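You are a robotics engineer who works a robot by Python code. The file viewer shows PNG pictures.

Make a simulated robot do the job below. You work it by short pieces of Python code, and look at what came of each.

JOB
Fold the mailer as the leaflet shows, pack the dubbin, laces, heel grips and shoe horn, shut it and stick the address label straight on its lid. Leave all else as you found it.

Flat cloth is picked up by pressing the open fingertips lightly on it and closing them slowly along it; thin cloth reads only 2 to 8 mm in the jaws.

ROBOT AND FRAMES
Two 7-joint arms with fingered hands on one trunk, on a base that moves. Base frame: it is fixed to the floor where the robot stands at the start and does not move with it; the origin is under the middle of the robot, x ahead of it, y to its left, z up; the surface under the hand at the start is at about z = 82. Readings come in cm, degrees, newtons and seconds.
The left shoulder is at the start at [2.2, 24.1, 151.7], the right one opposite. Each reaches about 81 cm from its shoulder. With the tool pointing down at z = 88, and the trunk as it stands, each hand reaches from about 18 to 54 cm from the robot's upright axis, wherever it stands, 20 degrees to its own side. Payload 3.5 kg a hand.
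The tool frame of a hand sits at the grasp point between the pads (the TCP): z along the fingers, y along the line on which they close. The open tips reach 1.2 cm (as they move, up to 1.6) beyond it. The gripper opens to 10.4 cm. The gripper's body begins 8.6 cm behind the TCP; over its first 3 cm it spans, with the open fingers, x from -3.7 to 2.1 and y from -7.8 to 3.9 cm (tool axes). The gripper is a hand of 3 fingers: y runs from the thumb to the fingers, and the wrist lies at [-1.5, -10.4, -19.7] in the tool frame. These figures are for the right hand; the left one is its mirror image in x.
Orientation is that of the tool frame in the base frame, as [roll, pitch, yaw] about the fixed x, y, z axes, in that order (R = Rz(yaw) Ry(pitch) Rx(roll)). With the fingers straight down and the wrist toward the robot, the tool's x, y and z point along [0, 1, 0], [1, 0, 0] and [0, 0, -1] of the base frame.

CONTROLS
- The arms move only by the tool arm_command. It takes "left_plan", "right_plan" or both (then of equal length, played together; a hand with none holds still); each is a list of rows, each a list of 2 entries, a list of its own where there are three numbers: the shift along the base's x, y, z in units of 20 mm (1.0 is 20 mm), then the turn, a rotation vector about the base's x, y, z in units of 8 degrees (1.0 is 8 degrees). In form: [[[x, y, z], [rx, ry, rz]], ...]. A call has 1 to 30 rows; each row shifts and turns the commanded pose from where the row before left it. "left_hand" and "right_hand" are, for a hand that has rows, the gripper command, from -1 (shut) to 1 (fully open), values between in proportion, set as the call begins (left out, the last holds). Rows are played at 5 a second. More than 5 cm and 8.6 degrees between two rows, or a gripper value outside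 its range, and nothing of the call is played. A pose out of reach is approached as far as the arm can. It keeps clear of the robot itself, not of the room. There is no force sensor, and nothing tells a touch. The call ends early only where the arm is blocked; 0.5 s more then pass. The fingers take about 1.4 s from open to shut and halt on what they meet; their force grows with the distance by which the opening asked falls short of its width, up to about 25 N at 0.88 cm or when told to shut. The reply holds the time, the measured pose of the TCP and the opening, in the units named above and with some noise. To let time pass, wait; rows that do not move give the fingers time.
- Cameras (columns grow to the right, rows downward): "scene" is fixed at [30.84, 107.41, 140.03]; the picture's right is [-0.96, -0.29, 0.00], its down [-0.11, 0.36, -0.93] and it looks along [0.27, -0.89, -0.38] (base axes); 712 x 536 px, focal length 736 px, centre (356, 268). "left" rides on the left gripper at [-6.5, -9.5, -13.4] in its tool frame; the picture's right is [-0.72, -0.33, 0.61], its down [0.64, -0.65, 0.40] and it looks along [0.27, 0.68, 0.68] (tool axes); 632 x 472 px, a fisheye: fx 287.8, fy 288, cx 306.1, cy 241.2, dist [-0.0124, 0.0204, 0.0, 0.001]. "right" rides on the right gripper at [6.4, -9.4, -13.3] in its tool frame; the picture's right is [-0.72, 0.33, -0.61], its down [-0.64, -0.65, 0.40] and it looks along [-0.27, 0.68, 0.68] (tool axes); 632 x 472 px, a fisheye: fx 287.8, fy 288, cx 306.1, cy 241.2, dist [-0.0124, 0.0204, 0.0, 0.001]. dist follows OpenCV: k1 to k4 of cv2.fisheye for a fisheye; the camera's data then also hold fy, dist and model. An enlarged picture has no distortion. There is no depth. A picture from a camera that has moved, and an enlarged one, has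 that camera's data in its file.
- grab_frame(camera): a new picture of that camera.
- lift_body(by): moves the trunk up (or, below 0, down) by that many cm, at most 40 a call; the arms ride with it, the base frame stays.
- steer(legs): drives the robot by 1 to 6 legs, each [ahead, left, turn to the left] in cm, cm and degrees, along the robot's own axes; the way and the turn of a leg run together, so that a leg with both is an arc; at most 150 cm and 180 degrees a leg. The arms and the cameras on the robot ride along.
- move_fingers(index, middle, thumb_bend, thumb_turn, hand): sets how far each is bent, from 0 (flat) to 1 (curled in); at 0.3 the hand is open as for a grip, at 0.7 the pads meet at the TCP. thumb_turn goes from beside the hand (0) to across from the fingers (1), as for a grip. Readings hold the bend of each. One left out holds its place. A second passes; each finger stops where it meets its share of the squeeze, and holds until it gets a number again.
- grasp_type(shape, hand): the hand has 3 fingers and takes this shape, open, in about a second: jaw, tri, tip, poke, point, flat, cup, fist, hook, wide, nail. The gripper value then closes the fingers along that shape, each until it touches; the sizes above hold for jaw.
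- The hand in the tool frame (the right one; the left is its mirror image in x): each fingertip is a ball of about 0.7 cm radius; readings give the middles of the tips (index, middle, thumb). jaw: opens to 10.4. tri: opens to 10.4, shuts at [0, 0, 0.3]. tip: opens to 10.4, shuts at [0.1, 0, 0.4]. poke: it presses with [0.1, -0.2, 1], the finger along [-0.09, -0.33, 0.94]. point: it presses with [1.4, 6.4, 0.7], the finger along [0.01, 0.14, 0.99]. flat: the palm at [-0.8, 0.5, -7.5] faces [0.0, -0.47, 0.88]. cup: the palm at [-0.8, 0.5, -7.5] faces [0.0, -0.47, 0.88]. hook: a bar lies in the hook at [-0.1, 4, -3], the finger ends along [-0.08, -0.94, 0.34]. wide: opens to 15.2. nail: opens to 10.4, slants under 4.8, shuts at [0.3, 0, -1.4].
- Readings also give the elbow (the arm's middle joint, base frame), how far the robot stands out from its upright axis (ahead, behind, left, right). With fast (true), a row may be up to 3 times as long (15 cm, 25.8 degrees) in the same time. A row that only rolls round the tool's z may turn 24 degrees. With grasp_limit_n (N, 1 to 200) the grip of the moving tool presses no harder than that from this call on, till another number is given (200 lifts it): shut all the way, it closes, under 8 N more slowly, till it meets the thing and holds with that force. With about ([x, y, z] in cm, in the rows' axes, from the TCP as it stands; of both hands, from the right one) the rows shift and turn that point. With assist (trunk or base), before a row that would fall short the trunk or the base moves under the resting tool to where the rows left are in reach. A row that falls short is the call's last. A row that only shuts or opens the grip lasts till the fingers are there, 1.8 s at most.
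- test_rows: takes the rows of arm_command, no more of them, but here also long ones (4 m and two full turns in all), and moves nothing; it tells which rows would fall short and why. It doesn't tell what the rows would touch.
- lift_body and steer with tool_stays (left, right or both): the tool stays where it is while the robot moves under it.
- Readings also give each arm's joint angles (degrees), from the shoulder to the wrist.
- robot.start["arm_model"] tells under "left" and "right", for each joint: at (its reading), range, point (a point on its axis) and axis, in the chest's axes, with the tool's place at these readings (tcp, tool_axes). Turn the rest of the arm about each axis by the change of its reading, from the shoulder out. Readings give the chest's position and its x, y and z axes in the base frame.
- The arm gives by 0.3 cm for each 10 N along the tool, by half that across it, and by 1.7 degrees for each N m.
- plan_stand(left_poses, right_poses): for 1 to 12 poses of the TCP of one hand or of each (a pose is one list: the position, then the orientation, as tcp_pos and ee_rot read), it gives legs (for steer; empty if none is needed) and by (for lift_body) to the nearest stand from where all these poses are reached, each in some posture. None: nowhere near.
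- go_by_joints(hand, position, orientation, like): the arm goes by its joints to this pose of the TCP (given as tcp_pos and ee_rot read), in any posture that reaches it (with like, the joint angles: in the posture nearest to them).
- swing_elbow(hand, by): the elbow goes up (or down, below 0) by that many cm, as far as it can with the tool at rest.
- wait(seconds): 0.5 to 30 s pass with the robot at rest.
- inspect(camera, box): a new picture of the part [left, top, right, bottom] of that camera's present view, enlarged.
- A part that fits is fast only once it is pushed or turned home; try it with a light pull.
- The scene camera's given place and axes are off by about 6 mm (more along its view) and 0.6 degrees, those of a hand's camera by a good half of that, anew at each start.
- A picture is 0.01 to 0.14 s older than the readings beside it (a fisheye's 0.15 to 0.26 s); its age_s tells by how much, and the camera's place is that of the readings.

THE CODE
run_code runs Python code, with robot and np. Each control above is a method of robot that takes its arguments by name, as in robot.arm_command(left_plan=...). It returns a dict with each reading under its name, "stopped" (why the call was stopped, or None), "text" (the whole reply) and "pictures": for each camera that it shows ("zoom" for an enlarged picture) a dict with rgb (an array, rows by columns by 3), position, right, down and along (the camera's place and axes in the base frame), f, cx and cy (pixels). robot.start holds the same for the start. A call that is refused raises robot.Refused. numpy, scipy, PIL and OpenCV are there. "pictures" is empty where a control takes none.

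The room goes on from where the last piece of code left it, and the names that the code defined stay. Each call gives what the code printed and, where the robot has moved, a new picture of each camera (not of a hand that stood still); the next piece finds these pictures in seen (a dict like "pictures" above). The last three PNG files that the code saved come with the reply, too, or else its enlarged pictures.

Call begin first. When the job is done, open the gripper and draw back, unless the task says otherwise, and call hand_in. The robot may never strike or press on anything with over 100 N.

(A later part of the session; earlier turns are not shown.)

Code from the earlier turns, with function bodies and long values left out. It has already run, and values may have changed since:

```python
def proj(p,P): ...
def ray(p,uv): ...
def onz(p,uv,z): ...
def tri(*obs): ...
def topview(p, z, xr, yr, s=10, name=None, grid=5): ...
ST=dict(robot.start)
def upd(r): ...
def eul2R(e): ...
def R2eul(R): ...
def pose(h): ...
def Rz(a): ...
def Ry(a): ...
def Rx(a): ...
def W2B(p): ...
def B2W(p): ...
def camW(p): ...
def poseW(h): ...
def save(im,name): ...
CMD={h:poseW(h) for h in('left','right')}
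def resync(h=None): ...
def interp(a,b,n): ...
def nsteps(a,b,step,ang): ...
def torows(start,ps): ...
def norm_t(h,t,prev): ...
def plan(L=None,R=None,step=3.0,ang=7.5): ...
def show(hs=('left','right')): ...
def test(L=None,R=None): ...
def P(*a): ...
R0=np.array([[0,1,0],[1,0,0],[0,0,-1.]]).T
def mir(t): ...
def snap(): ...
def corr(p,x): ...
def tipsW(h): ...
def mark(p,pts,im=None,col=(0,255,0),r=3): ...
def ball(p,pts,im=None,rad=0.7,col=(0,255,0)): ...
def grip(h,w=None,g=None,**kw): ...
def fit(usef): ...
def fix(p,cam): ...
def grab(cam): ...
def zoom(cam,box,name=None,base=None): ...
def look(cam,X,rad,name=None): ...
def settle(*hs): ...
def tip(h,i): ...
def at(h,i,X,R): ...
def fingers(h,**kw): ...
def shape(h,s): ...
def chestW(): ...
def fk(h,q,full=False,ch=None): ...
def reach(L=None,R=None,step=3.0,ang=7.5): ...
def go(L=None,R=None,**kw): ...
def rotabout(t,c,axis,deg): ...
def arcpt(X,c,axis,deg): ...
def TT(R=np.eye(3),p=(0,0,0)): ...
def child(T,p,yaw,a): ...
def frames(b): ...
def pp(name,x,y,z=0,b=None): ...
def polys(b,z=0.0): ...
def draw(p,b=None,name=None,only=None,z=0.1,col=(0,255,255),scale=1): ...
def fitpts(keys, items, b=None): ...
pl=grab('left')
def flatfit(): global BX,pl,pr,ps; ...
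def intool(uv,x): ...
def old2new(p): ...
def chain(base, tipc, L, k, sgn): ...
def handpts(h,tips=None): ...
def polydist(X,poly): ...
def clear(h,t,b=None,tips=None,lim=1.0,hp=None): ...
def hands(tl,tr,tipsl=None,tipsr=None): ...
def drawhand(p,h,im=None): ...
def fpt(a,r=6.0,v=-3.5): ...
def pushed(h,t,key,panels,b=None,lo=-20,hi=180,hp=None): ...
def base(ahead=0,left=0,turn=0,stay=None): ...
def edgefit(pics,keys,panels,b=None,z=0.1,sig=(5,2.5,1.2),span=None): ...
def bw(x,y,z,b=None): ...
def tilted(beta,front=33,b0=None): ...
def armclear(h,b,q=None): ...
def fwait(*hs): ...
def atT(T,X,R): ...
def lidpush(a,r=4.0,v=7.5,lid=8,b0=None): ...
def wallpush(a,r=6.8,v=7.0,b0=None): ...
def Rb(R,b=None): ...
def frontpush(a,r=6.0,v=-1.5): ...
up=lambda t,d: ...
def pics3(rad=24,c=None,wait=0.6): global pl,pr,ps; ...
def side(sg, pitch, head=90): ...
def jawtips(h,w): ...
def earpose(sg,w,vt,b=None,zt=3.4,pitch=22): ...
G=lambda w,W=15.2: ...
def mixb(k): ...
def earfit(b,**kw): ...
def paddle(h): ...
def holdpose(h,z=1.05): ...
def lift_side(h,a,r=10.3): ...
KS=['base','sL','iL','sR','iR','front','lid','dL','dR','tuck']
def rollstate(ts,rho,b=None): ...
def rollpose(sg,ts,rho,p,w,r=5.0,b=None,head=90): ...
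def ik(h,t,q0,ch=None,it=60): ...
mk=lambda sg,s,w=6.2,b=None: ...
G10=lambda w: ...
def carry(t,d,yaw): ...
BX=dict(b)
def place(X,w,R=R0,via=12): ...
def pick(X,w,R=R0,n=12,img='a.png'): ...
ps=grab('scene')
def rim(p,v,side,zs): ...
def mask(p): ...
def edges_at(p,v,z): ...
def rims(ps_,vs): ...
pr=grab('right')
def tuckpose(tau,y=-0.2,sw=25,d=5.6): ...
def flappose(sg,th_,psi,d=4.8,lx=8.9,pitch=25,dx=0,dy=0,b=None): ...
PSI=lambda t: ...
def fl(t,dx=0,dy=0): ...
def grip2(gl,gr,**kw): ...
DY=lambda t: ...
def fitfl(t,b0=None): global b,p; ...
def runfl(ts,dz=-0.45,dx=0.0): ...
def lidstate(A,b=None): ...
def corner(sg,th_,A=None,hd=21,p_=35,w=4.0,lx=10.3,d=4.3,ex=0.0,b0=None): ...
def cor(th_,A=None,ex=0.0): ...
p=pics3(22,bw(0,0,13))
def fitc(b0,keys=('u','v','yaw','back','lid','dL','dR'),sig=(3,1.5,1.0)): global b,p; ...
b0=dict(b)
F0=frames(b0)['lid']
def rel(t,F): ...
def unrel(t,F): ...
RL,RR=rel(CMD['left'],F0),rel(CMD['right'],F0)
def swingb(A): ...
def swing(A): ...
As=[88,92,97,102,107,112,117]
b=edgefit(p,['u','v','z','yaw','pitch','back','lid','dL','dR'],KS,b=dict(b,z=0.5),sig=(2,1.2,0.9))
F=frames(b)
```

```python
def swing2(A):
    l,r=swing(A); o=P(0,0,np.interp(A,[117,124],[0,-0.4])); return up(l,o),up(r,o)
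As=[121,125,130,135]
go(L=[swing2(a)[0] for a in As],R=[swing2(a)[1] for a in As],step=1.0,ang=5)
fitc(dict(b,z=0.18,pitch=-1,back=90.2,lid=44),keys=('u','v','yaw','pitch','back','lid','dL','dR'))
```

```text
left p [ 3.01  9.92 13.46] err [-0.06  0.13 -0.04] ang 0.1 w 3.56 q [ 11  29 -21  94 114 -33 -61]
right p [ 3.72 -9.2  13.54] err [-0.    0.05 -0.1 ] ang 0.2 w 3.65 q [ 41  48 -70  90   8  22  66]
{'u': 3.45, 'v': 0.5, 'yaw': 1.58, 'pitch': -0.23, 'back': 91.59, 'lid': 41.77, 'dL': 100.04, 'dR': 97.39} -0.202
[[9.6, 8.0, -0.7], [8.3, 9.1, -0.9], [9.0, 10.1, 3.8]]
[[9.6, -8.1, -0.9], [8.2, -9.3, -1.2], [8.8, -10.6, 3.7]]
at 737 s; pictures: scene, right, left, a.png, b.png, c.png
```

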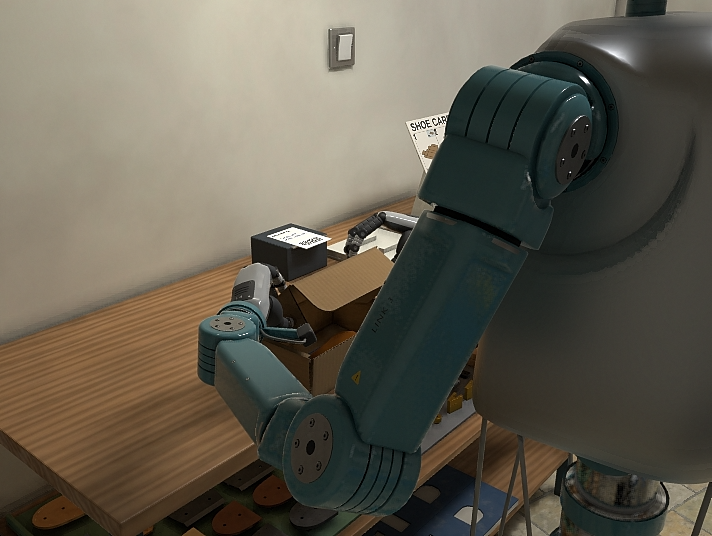

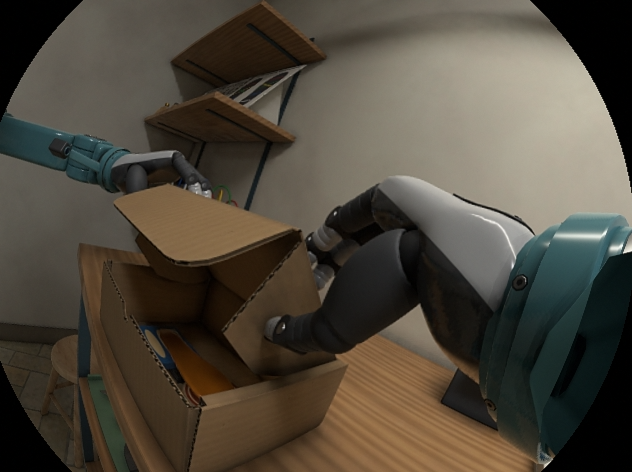

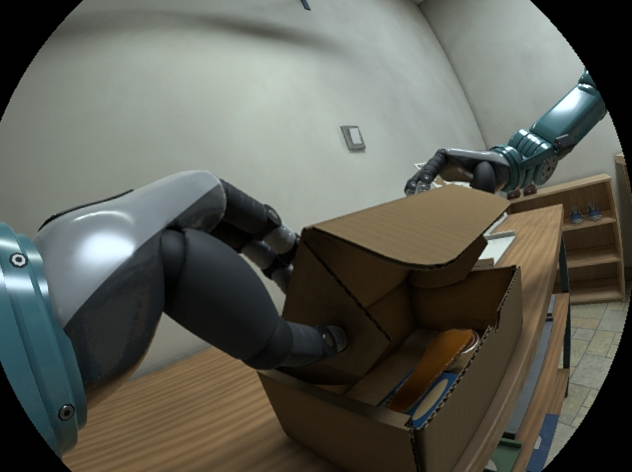

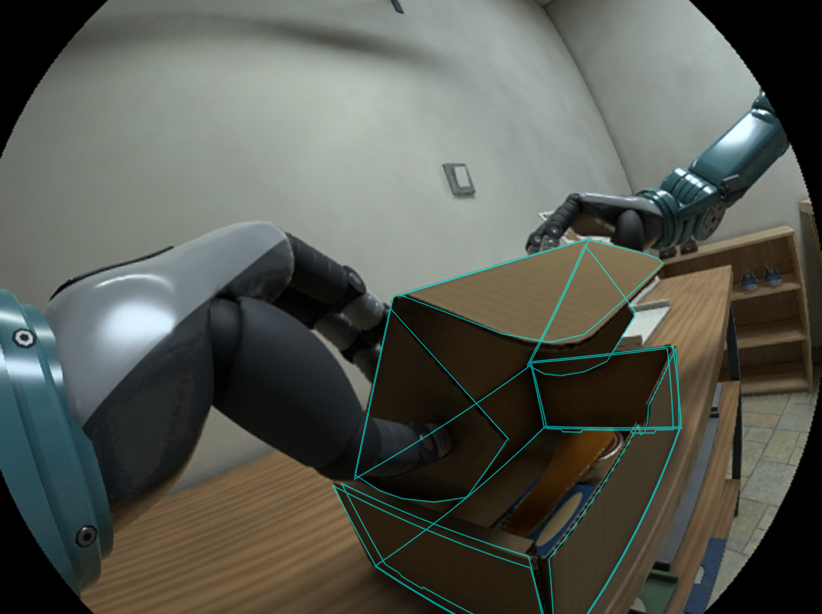

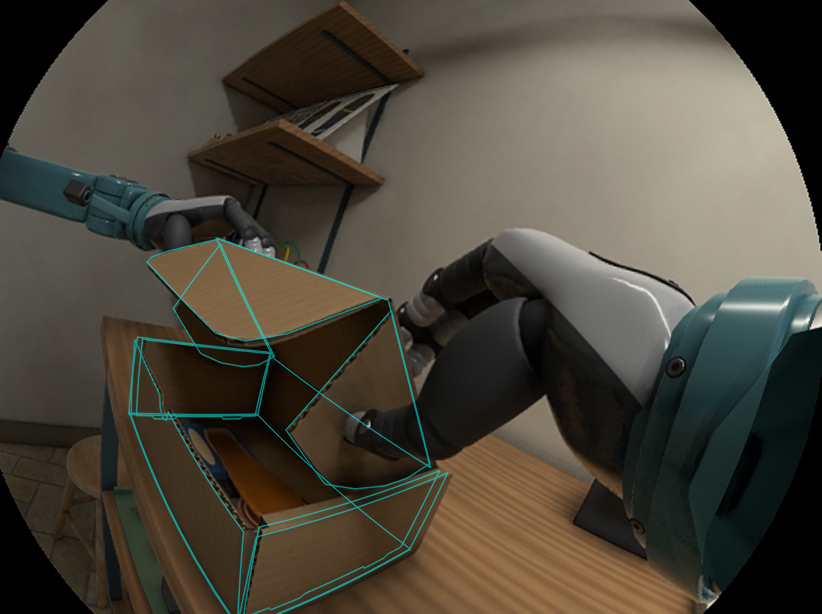

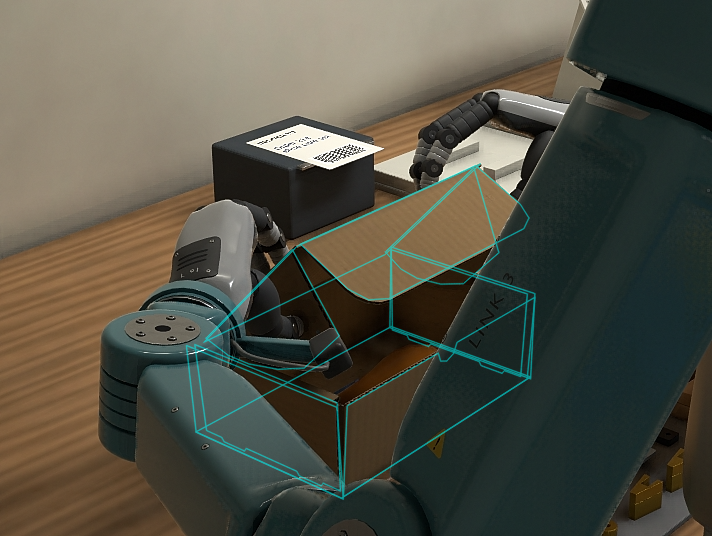

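```python
b0=dict(b,pitch=0); F0=frames(b0)['lid']; RL,RR=rel(CMD['left'],F0),rel(CMD['right'],F0)
def swing(l_):
    F=frames(dict(b0,lid=l_))['lid']; o=P(np.interp(l_,[42,57],[0,0.25]),0,0)
    return up(unrel(RL,F),o),up(unrel(RR,F),o)
Ls=[46,50,54,57]
print(clear('left',swing(57)[0],dict(b0,lid=57)),clear('right',swing(57)[1],dict(b0,lid=57)))
go(L=[swing(a)[0] for a in Ls],R=[swing(a)[1] for a in Ls],step=1.0,ang=5)
fitc(dict(b0,lid=56),keys=('u','v','yaw','pitch','back','lid','tuck','dL','dR'))
```

```text
{'lid': ('i3', -0.0), 'eFL': ('t3', 0.9), 'dL': ('t3', -0.5), 'sL': ('t3', 0.7), 'bL': ('t3', 0.6), 'iL': ('t3', 0.6)} {'lid': ('i3', 0.2), 'dR': ('t3', -0.0), 'sR': ('t3', 0.7), 'bR': ('t3', 0.5), 'iR': ('t3', 0.5)}
left p [ 2.06  9.91 11.41] err [ 0.08  0.16 -0.01] ang 0.1 w 3.56 q [  5  18 -11  88 120 -45 -91]
right p [ 2.47 -9.28 11.54] err [-0.12  0.01 -0.05] ang 0.3 w 3.65 q [ 29  42 -59  84   6  33  48]
{'u': 3.47, 'v': 0.4, 'yaw': 1.7, 'pitch': -0.23, 'back': 89.6, 'lid': 58.49, 'tuck': 75.38, 'dL': 100.93, 'dR': 97.2} -0.212
[[9.5, 8.1, -0.7], [8.2, 9.2, -0.9], [8.9, 10.3, 3.9]]
[[9.8, -8.1, -0.8], [8.4, -9.2, -1.0], [9.1, -10.5, 3.8]]
at 739 s; pictures: scene, right, left, a.png, b.png, c.png
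```

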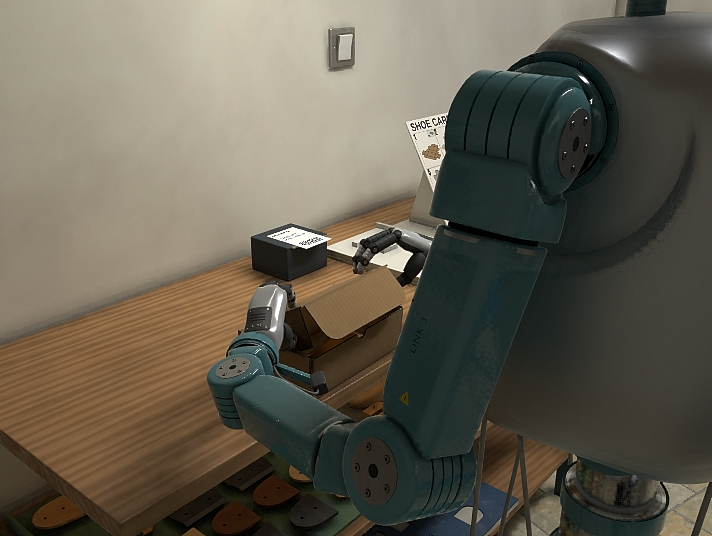

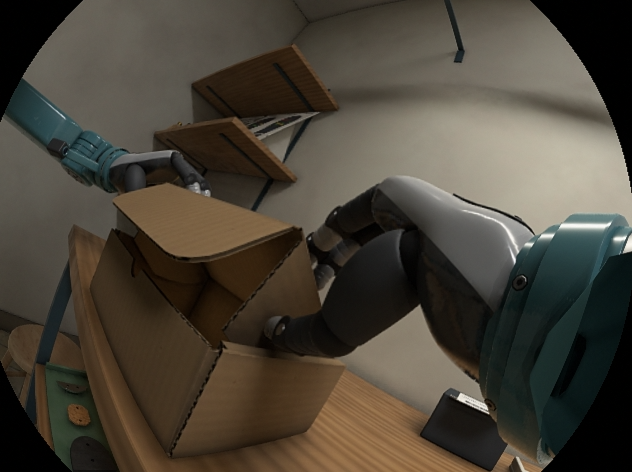

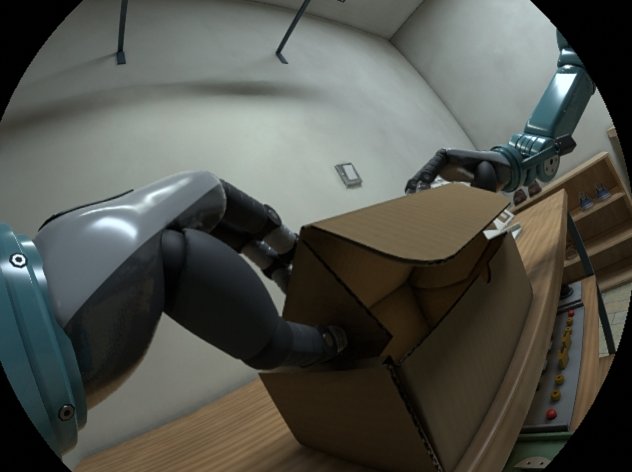

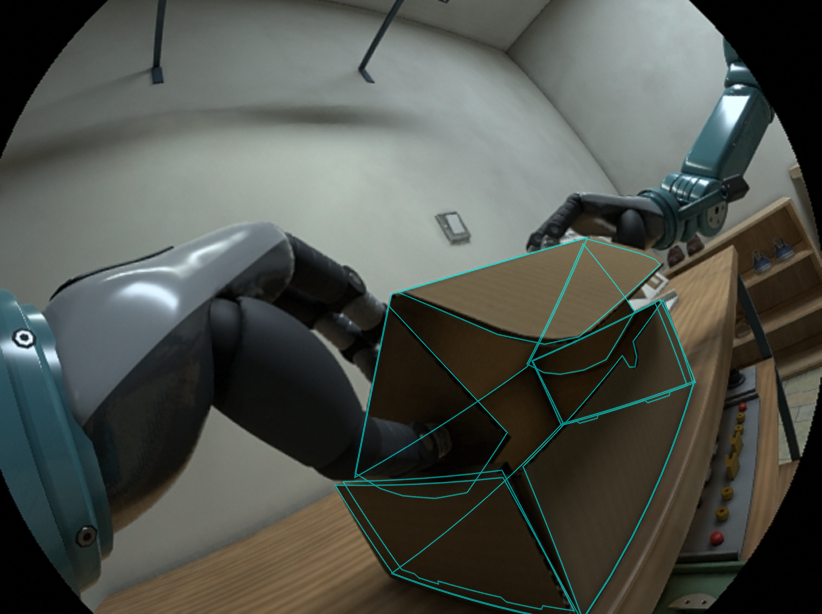

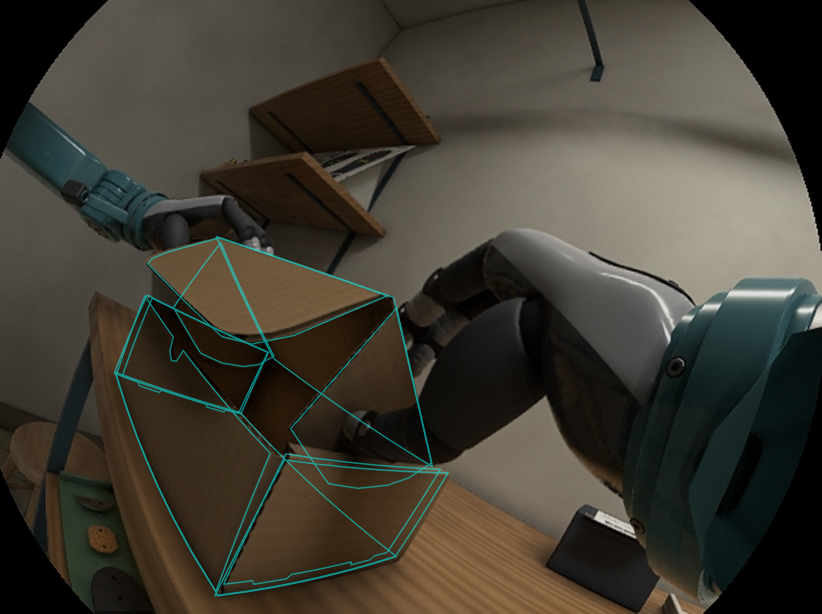

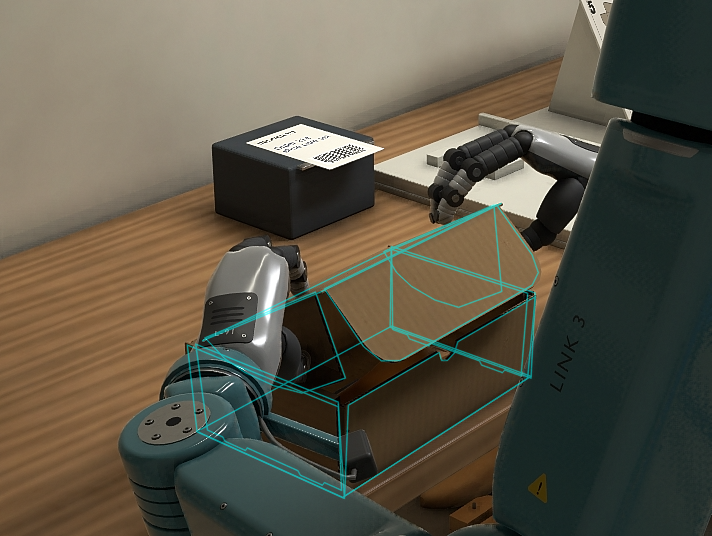

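```python
b0=dict(b,pitch=0); F0=frames(b0)['lid']; ax=F0[:3,0]
tl=rotabout(CMD['left'],tipsW('left')[:2].mean(0),ax,-13); tr=rotabout(CMD['right'],tipsW('right')[:2].mean(0),ax,13)
go(L=tl,R=tr,step=1.0,ang=4)
fitc(dict(b0,dL=88,dR=88),keys=('u','v','yaw','back','lid','dL','dR'))
RL,RR=rel(CMD['left'],F0),rel(CMD['right'],F0)
def swing(l_):
    F=frames(dict(b0,lid=l_))['lid']; return unrel(RL,F),unrel(RR,F)
Ls=[55,52,49,46]
go(L=[swing(a)[0] for a in Ls],R=[swing(a)[1] for a in Ls],step=1.0,ang=5)
p=pics3(20,bw(0,0,11))
for l_ in (47,52,57): bq=edgefit(p,['u','back','lid','tuck'],KS,b=dict(b,lid=l_),sig=(3,1.5,1))
save(ps['rgb'],'c.png'); save(pl['rgb'],'a.png'); save(pr['rgb'],'b.png')
```

```text
left p [ 2.09 10.14 11.4 ] err [ 0.02 -0.01 -0.2 ] ang 0.2 w 3.69 q [ 12  27 -19  90 113 -44 -82]
right p [ 2.63 -9.62 11.78] err [-0.11  0.04 -0.04] ang 0.3 w 3.62 q [ 42  47 -71  87  -2  29  58]
{'u': 3.45, 'v': 0.37, 'yaw': 1.72, 'back': 89.47, 'lid': 59.39, 'dL': 85.81, 'dR': 87.51} -0.165
[[9.5, 8.0, -0.5], [8.2, 9.0, -0.9], [8.9, 11.2, 3.5]]
[[9.8, -8.1, -0.8], [8.5, -9.1, -1.3], [9.2, -11.4, 3.1]]
left p [ 3.26 10.46 13.24] err [ 0.09  0.28 -0.06] ang 0.2 w 3.8 q [ 18  32 -25  91 108 -42 -60]
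right p [ 3.72 -9.58 13.45] err [-0.17  0.04 -0.05] ang 0.1 w 3.62 q [ 55  48 -82  87  -2  26  76]
{'u': 3.43, 'back': 90.72, 'lid': 46.23, 'tuck': 73.5} -0.187
{'u': 3.43, 'back': 87.0, 'lid': 64.0, 'tuck': 87.34} -0.121
{'u': 3.43, 'back': 85.74, 'lid': 66.43, 'tuck': 87.39} -0.122
at 743 s; pictures: scene, right, left, c.png, a.png, b.png
```

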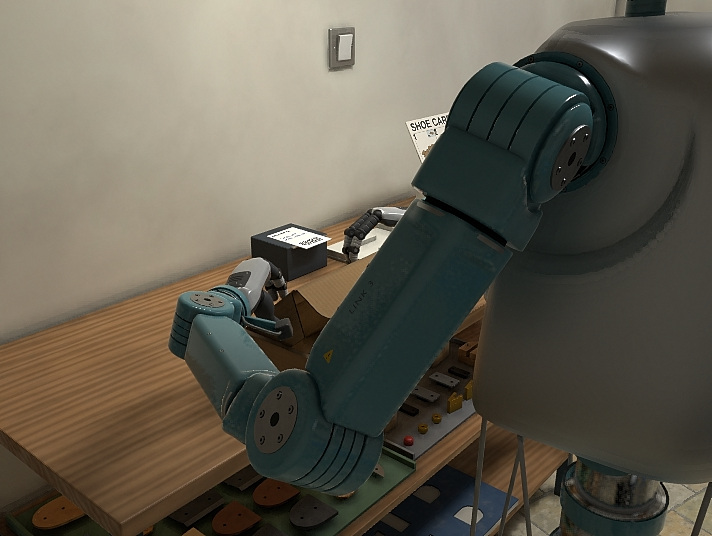

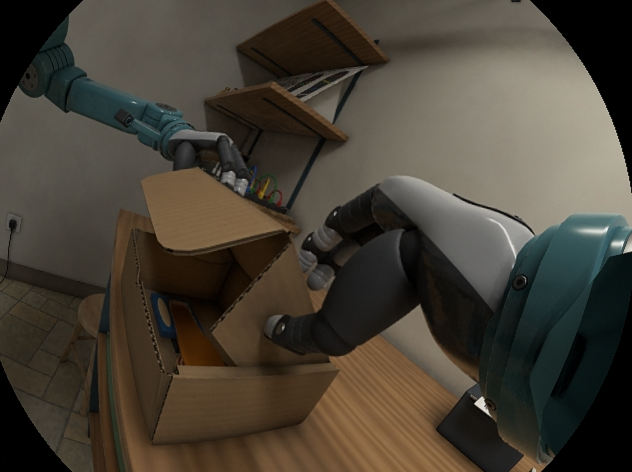

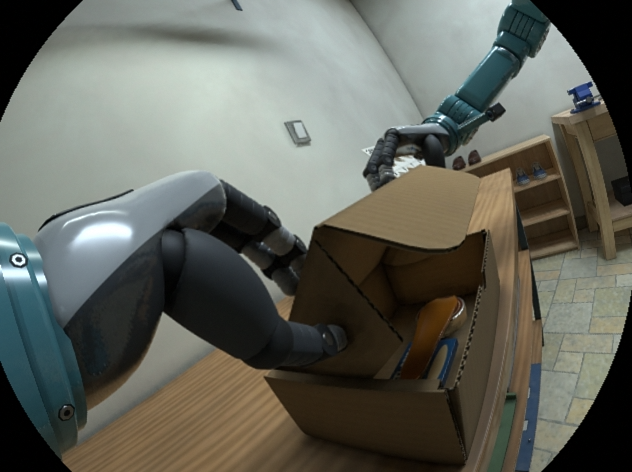

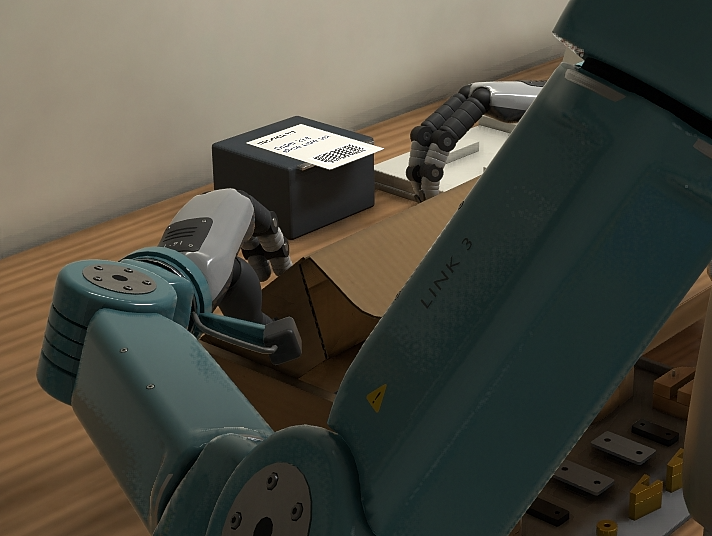

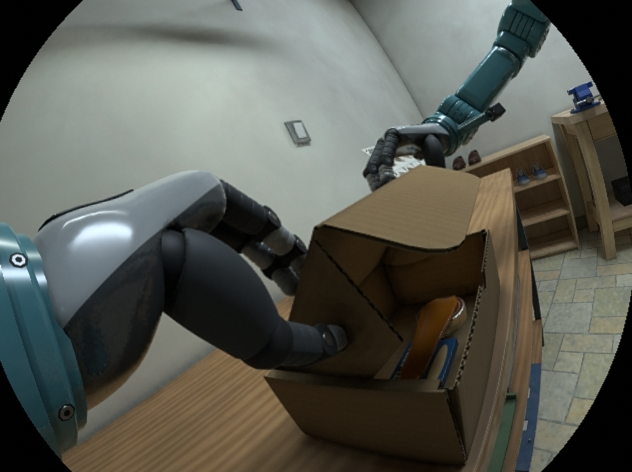

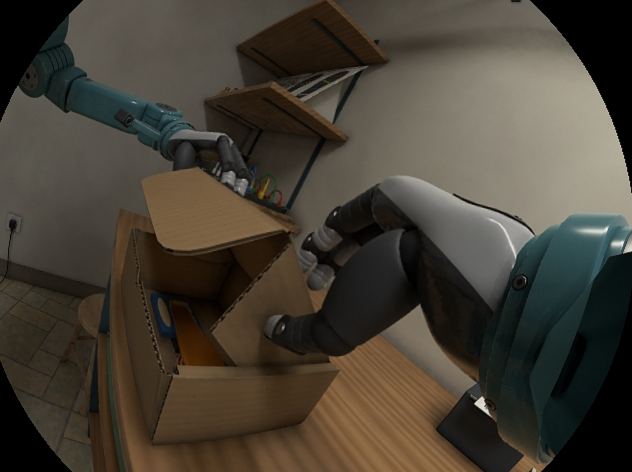

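```python
Ls=[50,54,58]
go(L=[swing(a)[0] for a in Ls],R=[swing(a)[1] for a in Ls],step=1.0,ang=5)
tl=rotabout(CMD['left'],tipsW('left')[:2].mean(0),ax,-20); tr=rotabout(CMD['right'],tipsW('right')[:2].mean(0),ax,20)
F1=frames(dict(b0,lid=58))['lid']
tl=up(tl,0.15*F1[:3,2]); tr=up(tr,0.15*F1[:3,2])
go(L=tl,R=tr,step=1.0,ang=4)
RL,RR=rel(CMD['left'],F1),rel(CMD['right'],F1)
print(clear('left',swing(64)[0],dict(b0,lid=64,dL=86,dR=87)),clear('right',swing(64)[1],dict(b0,lid=64,dL=86,dR=87)))
Ls=[61,64]
go(L=[swing(a)[0] for a in Ls],R=[swing(a)[1] for a in Ls],step=1.0,ang=5)
fitc(dict(b0,lid=64,dL=86,dR=87),keys=('u','v','yaw','back','lid','tuck'))
Ls=[60,56,52,48]
go(L=[swing(a)[0] for a in Ls],R=[swing(a)[1] for a in Ls],step=1.0,ang=5)
p=pics3(20,bw(0,0,11))
for l_ in (48,53,58,63): bq=edgefit(p,['lid'],KS,b=dict(b,lid=l_),sig=(3,1.5,1))
save(ps['rgb'],'c.png'); save(pl['rgb'],'a.png'); save(pr['rgb'],'b.png')
```

```text
left p [ 2.17 10.27 11.59] err [ 0.06  0.12 -0.08] ang 0.1 w 3.35 q [ 12  27 -18  91 112 -44 -80]
right p [ 2.69 -9.61 11.87] err [-0.09  0.05 -0.02] ang 0.2 w 3.36 q [ 43  47 -72  87  -2  29  58]
left p [ 2.1  10.7  11.67] err [-0.17  0.11 -0.28] ang 0.2 w 3.35 q [ 25  35 -30  93 100 -49 -67]
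right p [ 2.98 -9.95 12.23] err [-0.    0.14  0.03] ang 0.2 w 3.51 q [ 67  48 -94  88 -18  27  76]
{'lid': ('i3', -0.6), 'dL': ('m3', 0.8), 'sL': ('t3', 0.9), 'bL': ('t3', 0.9)} {'lid': ('i3', -0.5), 'dR': ('m3', 0.8)}
left p [ 1.9  10.74 11.02] err [ 0.06  0.16 -0.05] ang 0.4 w 3.39 q [ 20  35 -28  94 100 -47 -75]
right p [  2.38 -10.07  11.23] err [-0.15  0.03 -0.1 ] ang 0.3 w 3.43 q [ 61  49 -90  91 -18  25  68]
{'u': 2.81, 'v': 0.28, 'yaw': 3.32, 'back': 87.52, 'lid': 68.98, 'tuck': 66.0} -0.126
[[8.8, 8.2, -0.9], [7.5, 9.1, -1.4], [8.2, 12.7, 1.9]]
[[9.7, -8.2, -0.9], [8.3, -8.9, -1.6], [9.3, -12.5, 1.8]]
left p [ 3.12 10.75 13.25] err [-0.05  0.13 -0.04] ang 0.4 w 3.5 q [ 31  35 -33  88 100 -55 -56]
right p [ 3.79 -9.78 13.57] err [-0.14  0.27  0.05] ang 0.2 w 3.54 q [  75   45 -101   83  -17   33   89]
{'lid': 53.07} -0.123
{'lid': 53.07} -0.123
{'lid': 67.66} -0.047
{'lid': 67.65} -0.047
at 749 s; pictures: scene, right, left, c.png, a.png, b.png
```

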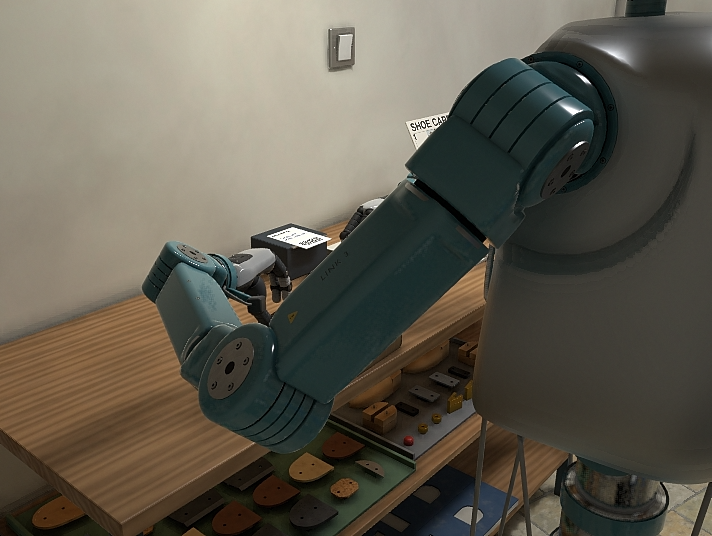

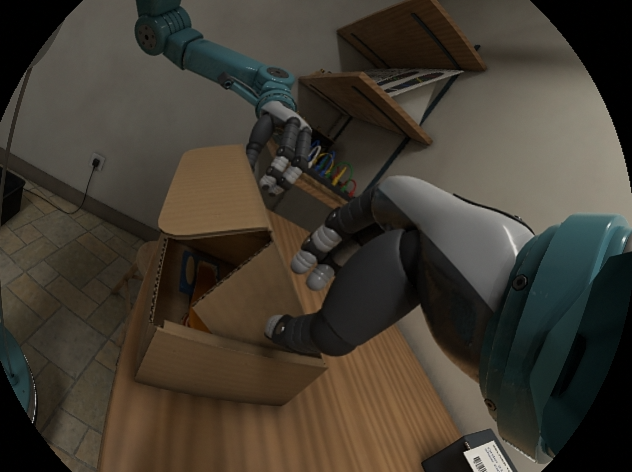

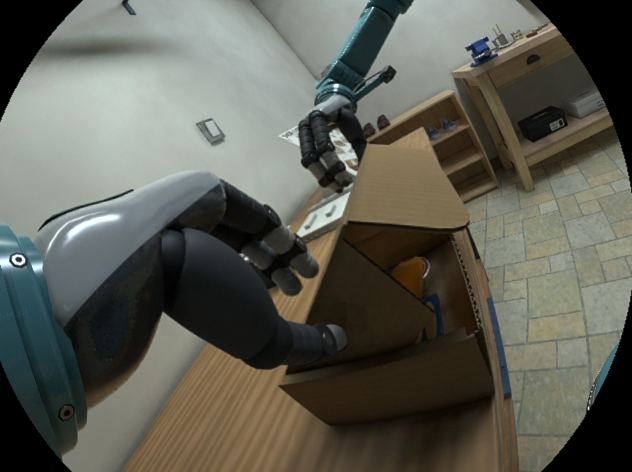

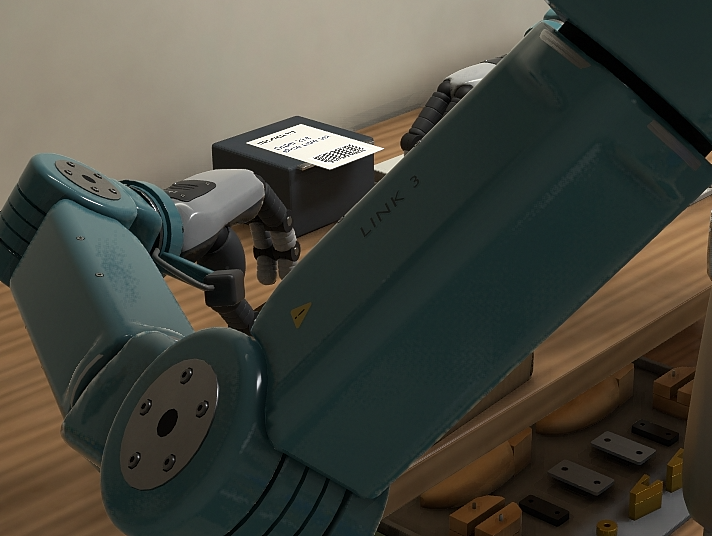

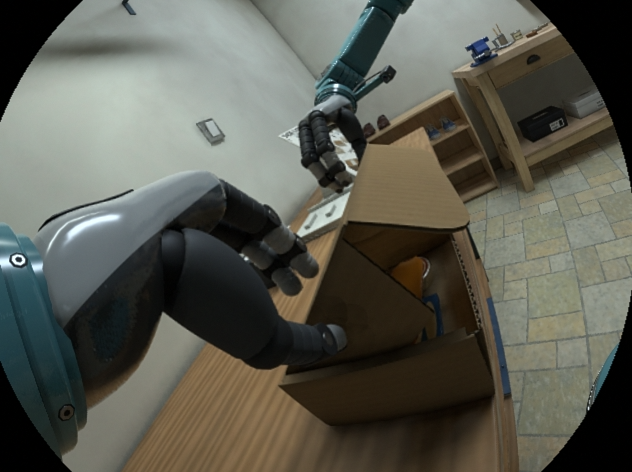

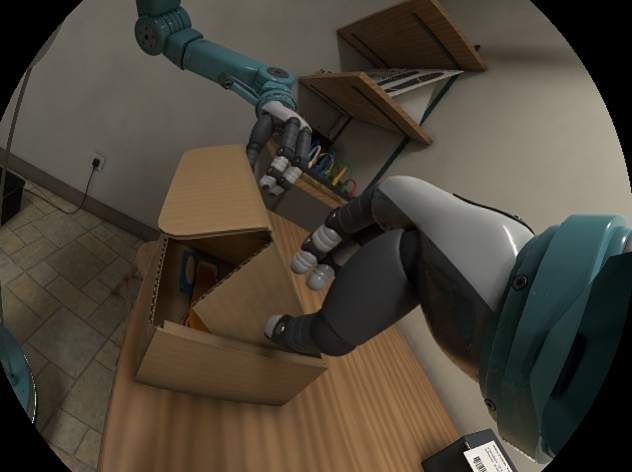

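```python
l,r=CMD['left'],CMD['right']
go(L=[up(l,(0.5,1.5,1.5)),up(l,(1,7,4))],R=[up(r,(0.5,-1.5,1.5)),up(r,(1,-7,4))],step=1.5)
p=pics3(20,bw(0,0,11))
res=[]
for l_ in (48,52,55):
    res.append(edgefit(p,['u','v','yaw','front','back','lid','tuck'],KS,b=dict(b,lid=l_,back=89.5,tuck=73,pitch=0),sig=(4,2,1)))
b=res[1]
draw(pl,b,'a.png',only=KS,scale=1.5); draw(pr,b,'b.png',only=KS,scale=1.5); draw(ps,b,'c.png',only=KS);
```

```text
left p [ 4.26 17.85 17.11] err [ 0.08  0.23 -0.18] ang 0.4 w 3.51 q [ 34  42 -28  86 108 -63 -59]
right p [  4.87 -16.97  17.51] err [-0.06  0.09 -0.01] ang 0.0 w 3.54 q [  80   52 -100   81  -17   43   90]
{'u': 3.14, 'v': 0.63, 'yaw': 3.8, 'front': 86.44, 'back': 89.94, 'lid': 51.15, 'tuck': 68.72} -0.137
{'u': 3.13, 'v': 0.69, 'yaw': 3.82, 'front': 86.43, 'back': 89.85, 'lid': 51.24, 'tuck': 68.75} -0.136
{'u': 3.14, 'v': 0.63, 'yaw': 3.8, 'front': 86.49, 'back': 89.98, 'lid': 51.09, 'tuck': 68.82} -0.137
at 752 s; pictures: scene, right, left, a.png, b.png, c.png
```

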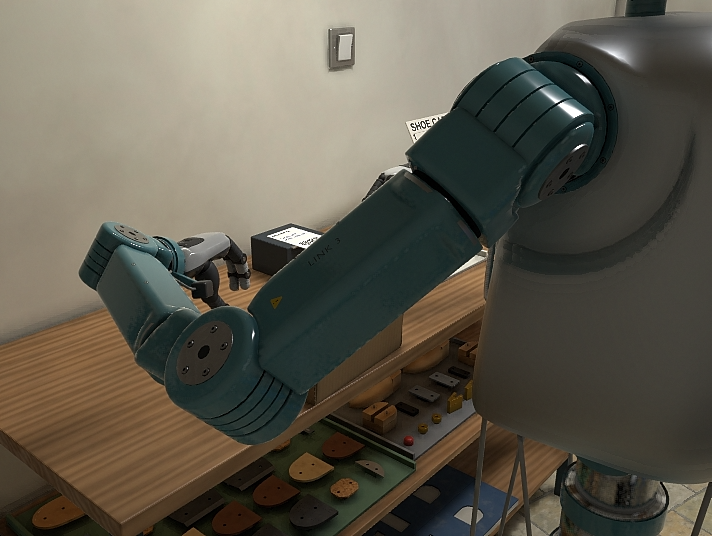

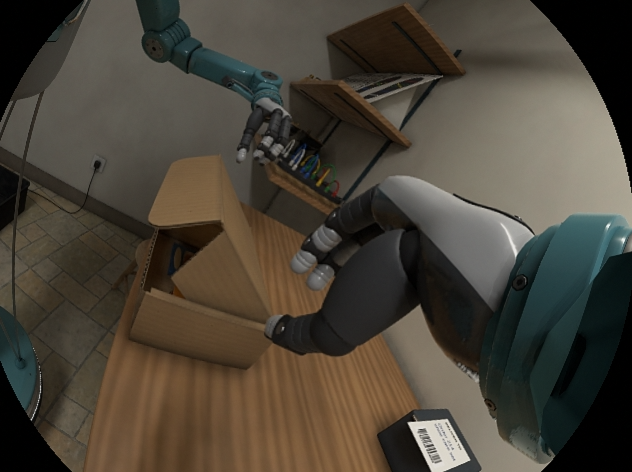

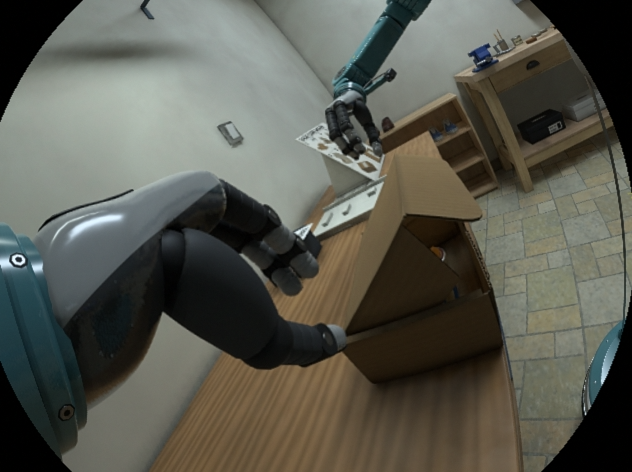

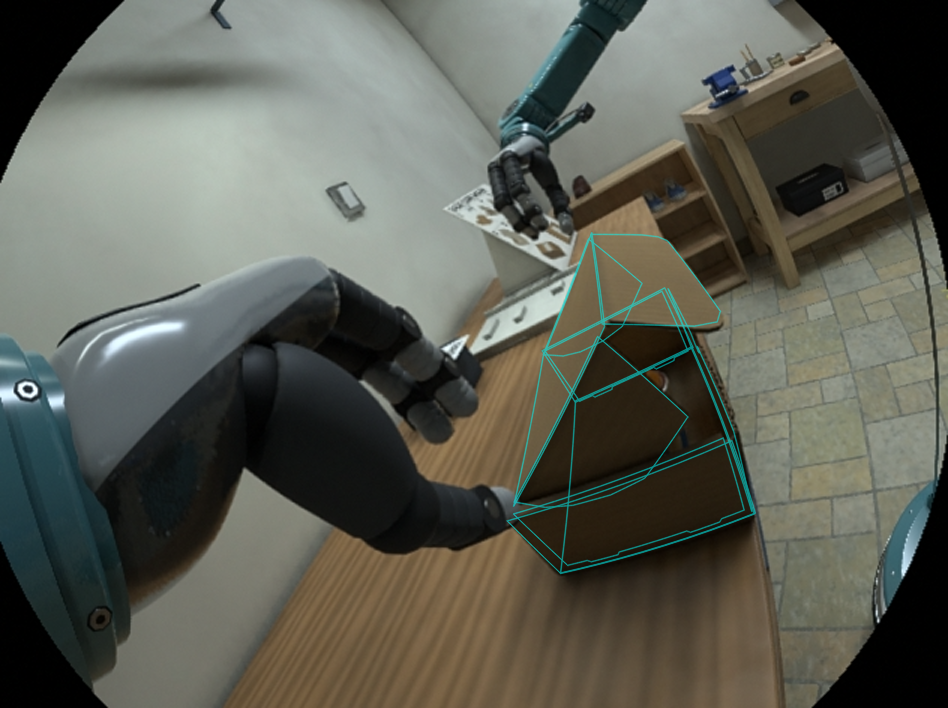

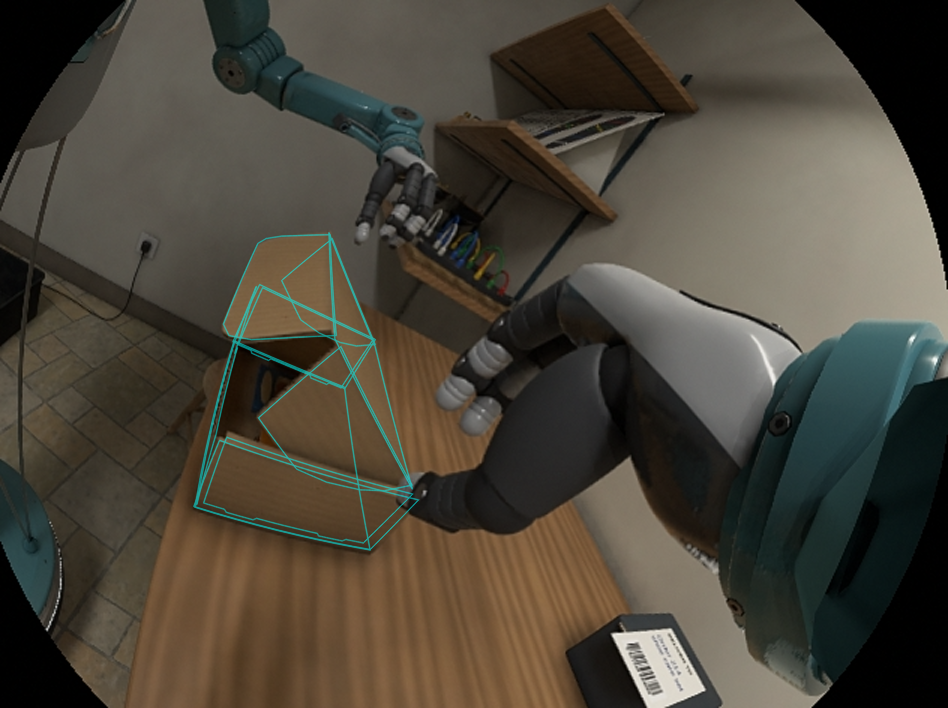

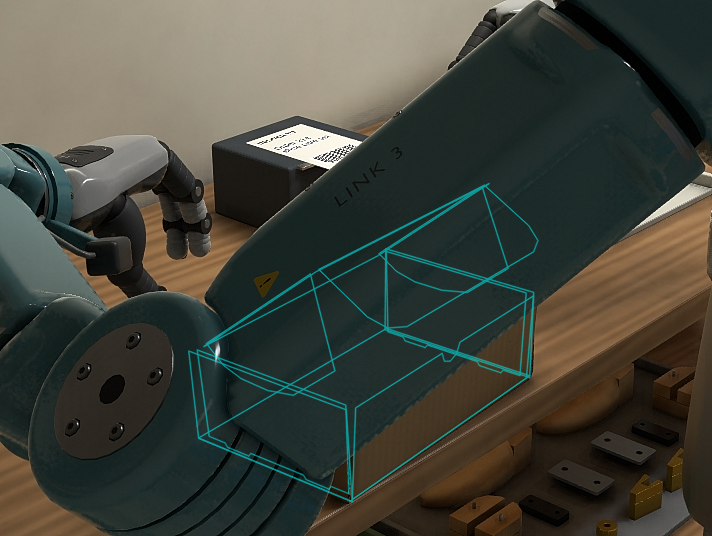

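```python
BX.update(b); BX.update(tuck=71,dL=86,dR=87,pitch=0,z=0.18)
go(L=(P(5,20,19),Rz(-70)@Ry(-10)@R0),R=(P(-3,-20,20),Ry(-5)@Rx(20)@R0),gl=G10(8),gr=G10(6))
base(4,0,0,stay='both'); print(chestW()[0])
Rs=Rb(Rz(-90-3)@R0)
for x in (8.6,8.4,8.3,8.2):
    ts=(bw(x,0.3,4.9),Rs); n_,X_,r_=handpts('left',jawtips('left',8)); 
    Y=((X_@ts[1].T+ts[0])-bw(0,0,0))@Rz(BX['yaw']); m=Y[:,2]<7.6
    print(x,{k:round(float(min(Y[i,0]-r_[i]-7.32 for i in range(len(n_)) if m[i] and n_[i][0]==k)),2) for k in 'imt'})
def tk(tau,phi,ex=0,pitch=None,d=None,b0=None):
    b=dict(b0 or BX); b['tuck']=tau; b['lid']=180-phi-b['back']
    pitch=np.interp(tau-phi,[32,70,85],[4,24,34]) if pitch is None else pitch
    d=4.1-0.3*(tau-phi-32)/53 if d is None else d
    R=Rb(Ry(-pitch)@Rx(18)@R0,b)
    return atT(jawtips('right',6)[2],pp('tuck',d,0,-0.85+ex,b),R),b
for a in ((71,39),(90,38),(107,36),(107,28),(105,20)):
    t,bb=tk(*a); print(a,t[0],clear('right',t,bb,tips=jawtips('right',6),lim=1.5),hands(ts,t,jawtips('left',8),jawtips('right',6)), np.round((pp('tuck',6.7,0,-0.15,bb)-bw(0,0,0))@Rz(BX['yaw']),2))
print(reach([up(ts,(1,0,12)),up(ts,(1,0,0)),ts],[up(tk(71,39)[0],(-1,0,3))]+[tk(*a)[0] for a in ((71,39),(90,38),(107,36),(107,28),(105,20))])[:500])
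```

```text
left p [ 5.14 20.25 18.74] err [ 0.14  0.25 -0.26] ang 0.2 w 8.17 q [ 47  47 -38  95  90 -68 -43]
right p [ -3.13 -19.9   19.93] err [-0.13  0.1  -0.07] ang 0.4 w 5.92 q [ 120   64 -141  137   24  -42  111]
robot [-41.74  -0.12] 0.0
[-38.87   0.07  45.92]
8.6 {'i': -0.56, 'm': 1.27, 't': 0.25}
8.4 {'i': -0.76, 'm': 1.07, 't': 0.05}
8.3 {'i': -0.86, 'm': 0.97, 't': -0.05}
8.2 {'i': -0.96, 'm': 0.87, 't': -0.15}
(71, 39) [-0.74  0.35 15.27] {'lid': ('m3', 0.3), 'tuck': ('t3', -0.1)} ('palm', 'm2', 4.5) [-9.41 -0.   12.79]
(90, 38) [-0.25  0.38 14.58] {'lid': ('m3', 0.8), 'tuck': ('t3', -0.1)} ('palm', 'm2', 4.3) [-8.05 -0.   10.83]
(107, 36) [ 0.25  0.41 14.03] {'lid': ('m3', 1.4), 'tuck': ('t3', -0.0)} ('palm', 'm3', 4.1) [-6.42 -0.    9.34]
(107, 28) [-0.46  0.37 12.46] {'lid': ('m3', 1.3), 'tuck': ('t3', -0.0)} ('palm', 'm3', 4.8) [-6.55 -0.    7.43]
(105, 20) [-1.01  0.33 10.78] {'front': ('t3', 0.7), 'lid': ('m3', 1.0), 'tuck': ('t3', -0.1)} ('palm', 'm2', 5.4) [-6.65  0.    5.54]
every row is in reach
left fingertips at the last pose, as now bent (base frame): [[72.5, 2.7, 86.5], [74.0, 2.1, 86.5], [76.5, 11.3, 86.6]]
right fingertips at the last pose, as now bent (base frame): [[66.1, 10.2, 94.7], [65.9, 8.6, 94.2], [60.1, 11.6, 90.4]]
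at 756 s; pictures: scene, right, left
```

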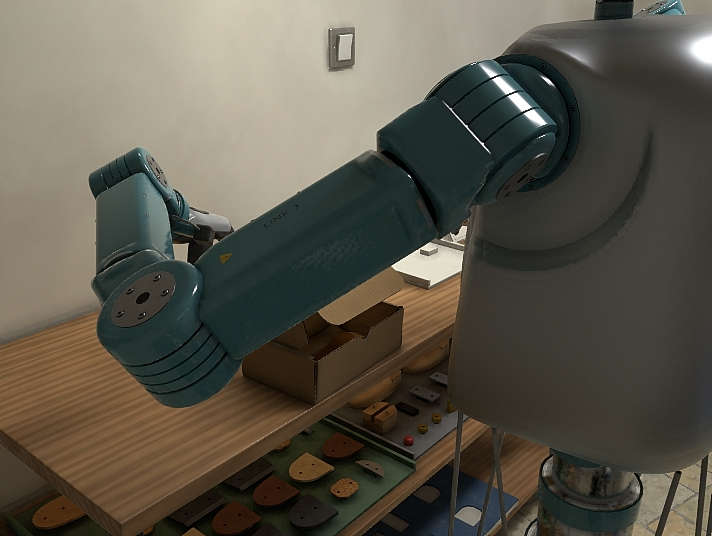

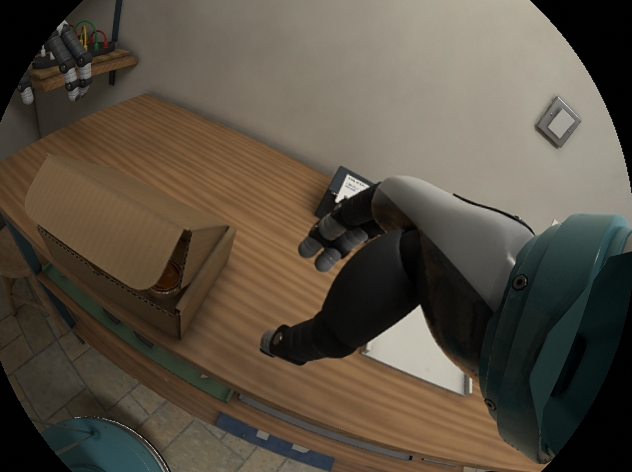

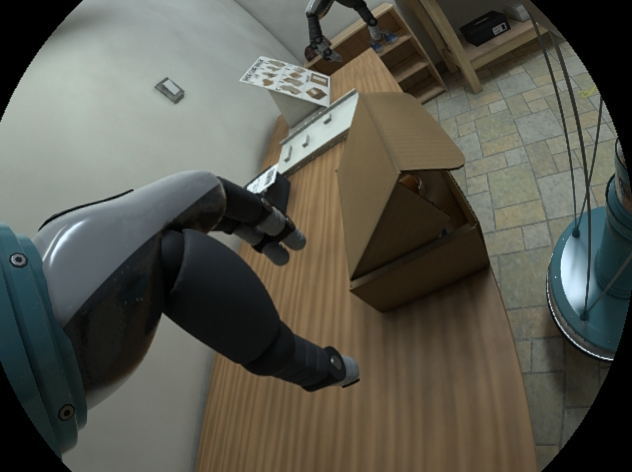

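```python
p=pics3(20,bw(0,0,11)); b=edgefit(p,['u','v','yaw','front','back','lid','tuck'],KS,sig=(3,1.5,1)); BX.update(b)
Rs=Rb(Rz(-88.3)@R0); ts=(bw(8.75,0.3,4.9),Rs)
ph0=180-BX['back']-BX['lid']; print(ph0)
t0=tk(BX['tuck'],ph0,ex=-0.6)[0]
go(L=[up(ts,(1,6,12)),up(ts,(1,0,6)),up(ts,(0.8,0,0))],R=[up(t0,(-2,-8,5)),up(t0,(-1.2,0,3))],step=2.5); settle('left','right')
go(L=ts,R=t0,step=0.8)
def fitt(b0,keys=('u','v','yaw','back','lid','tuck'),sig=(3,1.5,1.0)):
    global p,b
    p=pics3(18,bw(0,0,10)); b=edgefit(p,list(keys),KS,b=b0,sig=sig)
    F=frames(b); print('thumb on tuck',np.round((tipsW('right')[2]-F['tuck'][:3,3])@F['tuck'][:3,:3],2),'fingers on lid',np.round((tipsW('right')[:2]-F['lid'][:3,3])@F['lid'][:3,:3],1).tolist(),'tip',np.round((pp('tuck',6.7,0,-0.15,b)-bw(0,0,0,b))@Rz(b['yaw']),2),'phi',180-b['back']-b['lid'])
    draw(pl,b,'a.png',only=KS,scale=1.3); draw(pr,b,'b.png',only=KS,scale=1.3); draw(ps,b,'c.png',only=KS)
fitt(BX)
```

```text
{'u': 3.11, 'v': 0.66, 'yaw': 3.73, 'front': 84.24, 'back': 89.8, 'lid': 51.91, 'tuck': 68.07} -0.18
38.290000000000006
left p [12.66  1.43  5.02] err [ 0.04 -0.1   0.12] ang 0.3 w 8.17 q [ 58   6 -54  47  76 -64 -62]
right p [-2.43  0.39 18.92] err [-0.    0.1   0.11] ang 0.3 w 5.92 q [  98   23 -114  130   30  -72  126]
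left p [12.58  1.57  4.88] err [-0.04  0.04 -0.02] ang 0.3 w 8.17 q [ 58   6 -54  47  76 -64 -62]
right p [-2.48  0.26 18.62] err [-0.06 -0.03 -0.19] ang 0.2 w 5.92 q [  98   23 -114  130   30  -72  126]
left p [11.91  1.6   4.77] err [ 0.09  0.07 -0.13] ang 0.4 w 8.17 q [ 57   8 -54  51  75 -64 -59]
right p [-1.29  0.26 15.62] err [-0.06 -0.04 -0.19] ang 0.2 w 5.92 q [  93   23 -116  125   26  -69  125]
{'u': 3.03, 'v': 0.86, 'yaw': 3.41, 'back': 90.03, 'lid': 50.65, 'tuck': 73.53} -0.107
thumb on tuck [ 4.34 -0.31 -1.53] fingers on lid [[11.3, 0.3, -1.5], [10.8, -1.3, -1.2]] tip [-9.25 -0.   12.63] phi 39.32
at 762 s; pictures: scene, right, left, a.png, b.png, c.png
```

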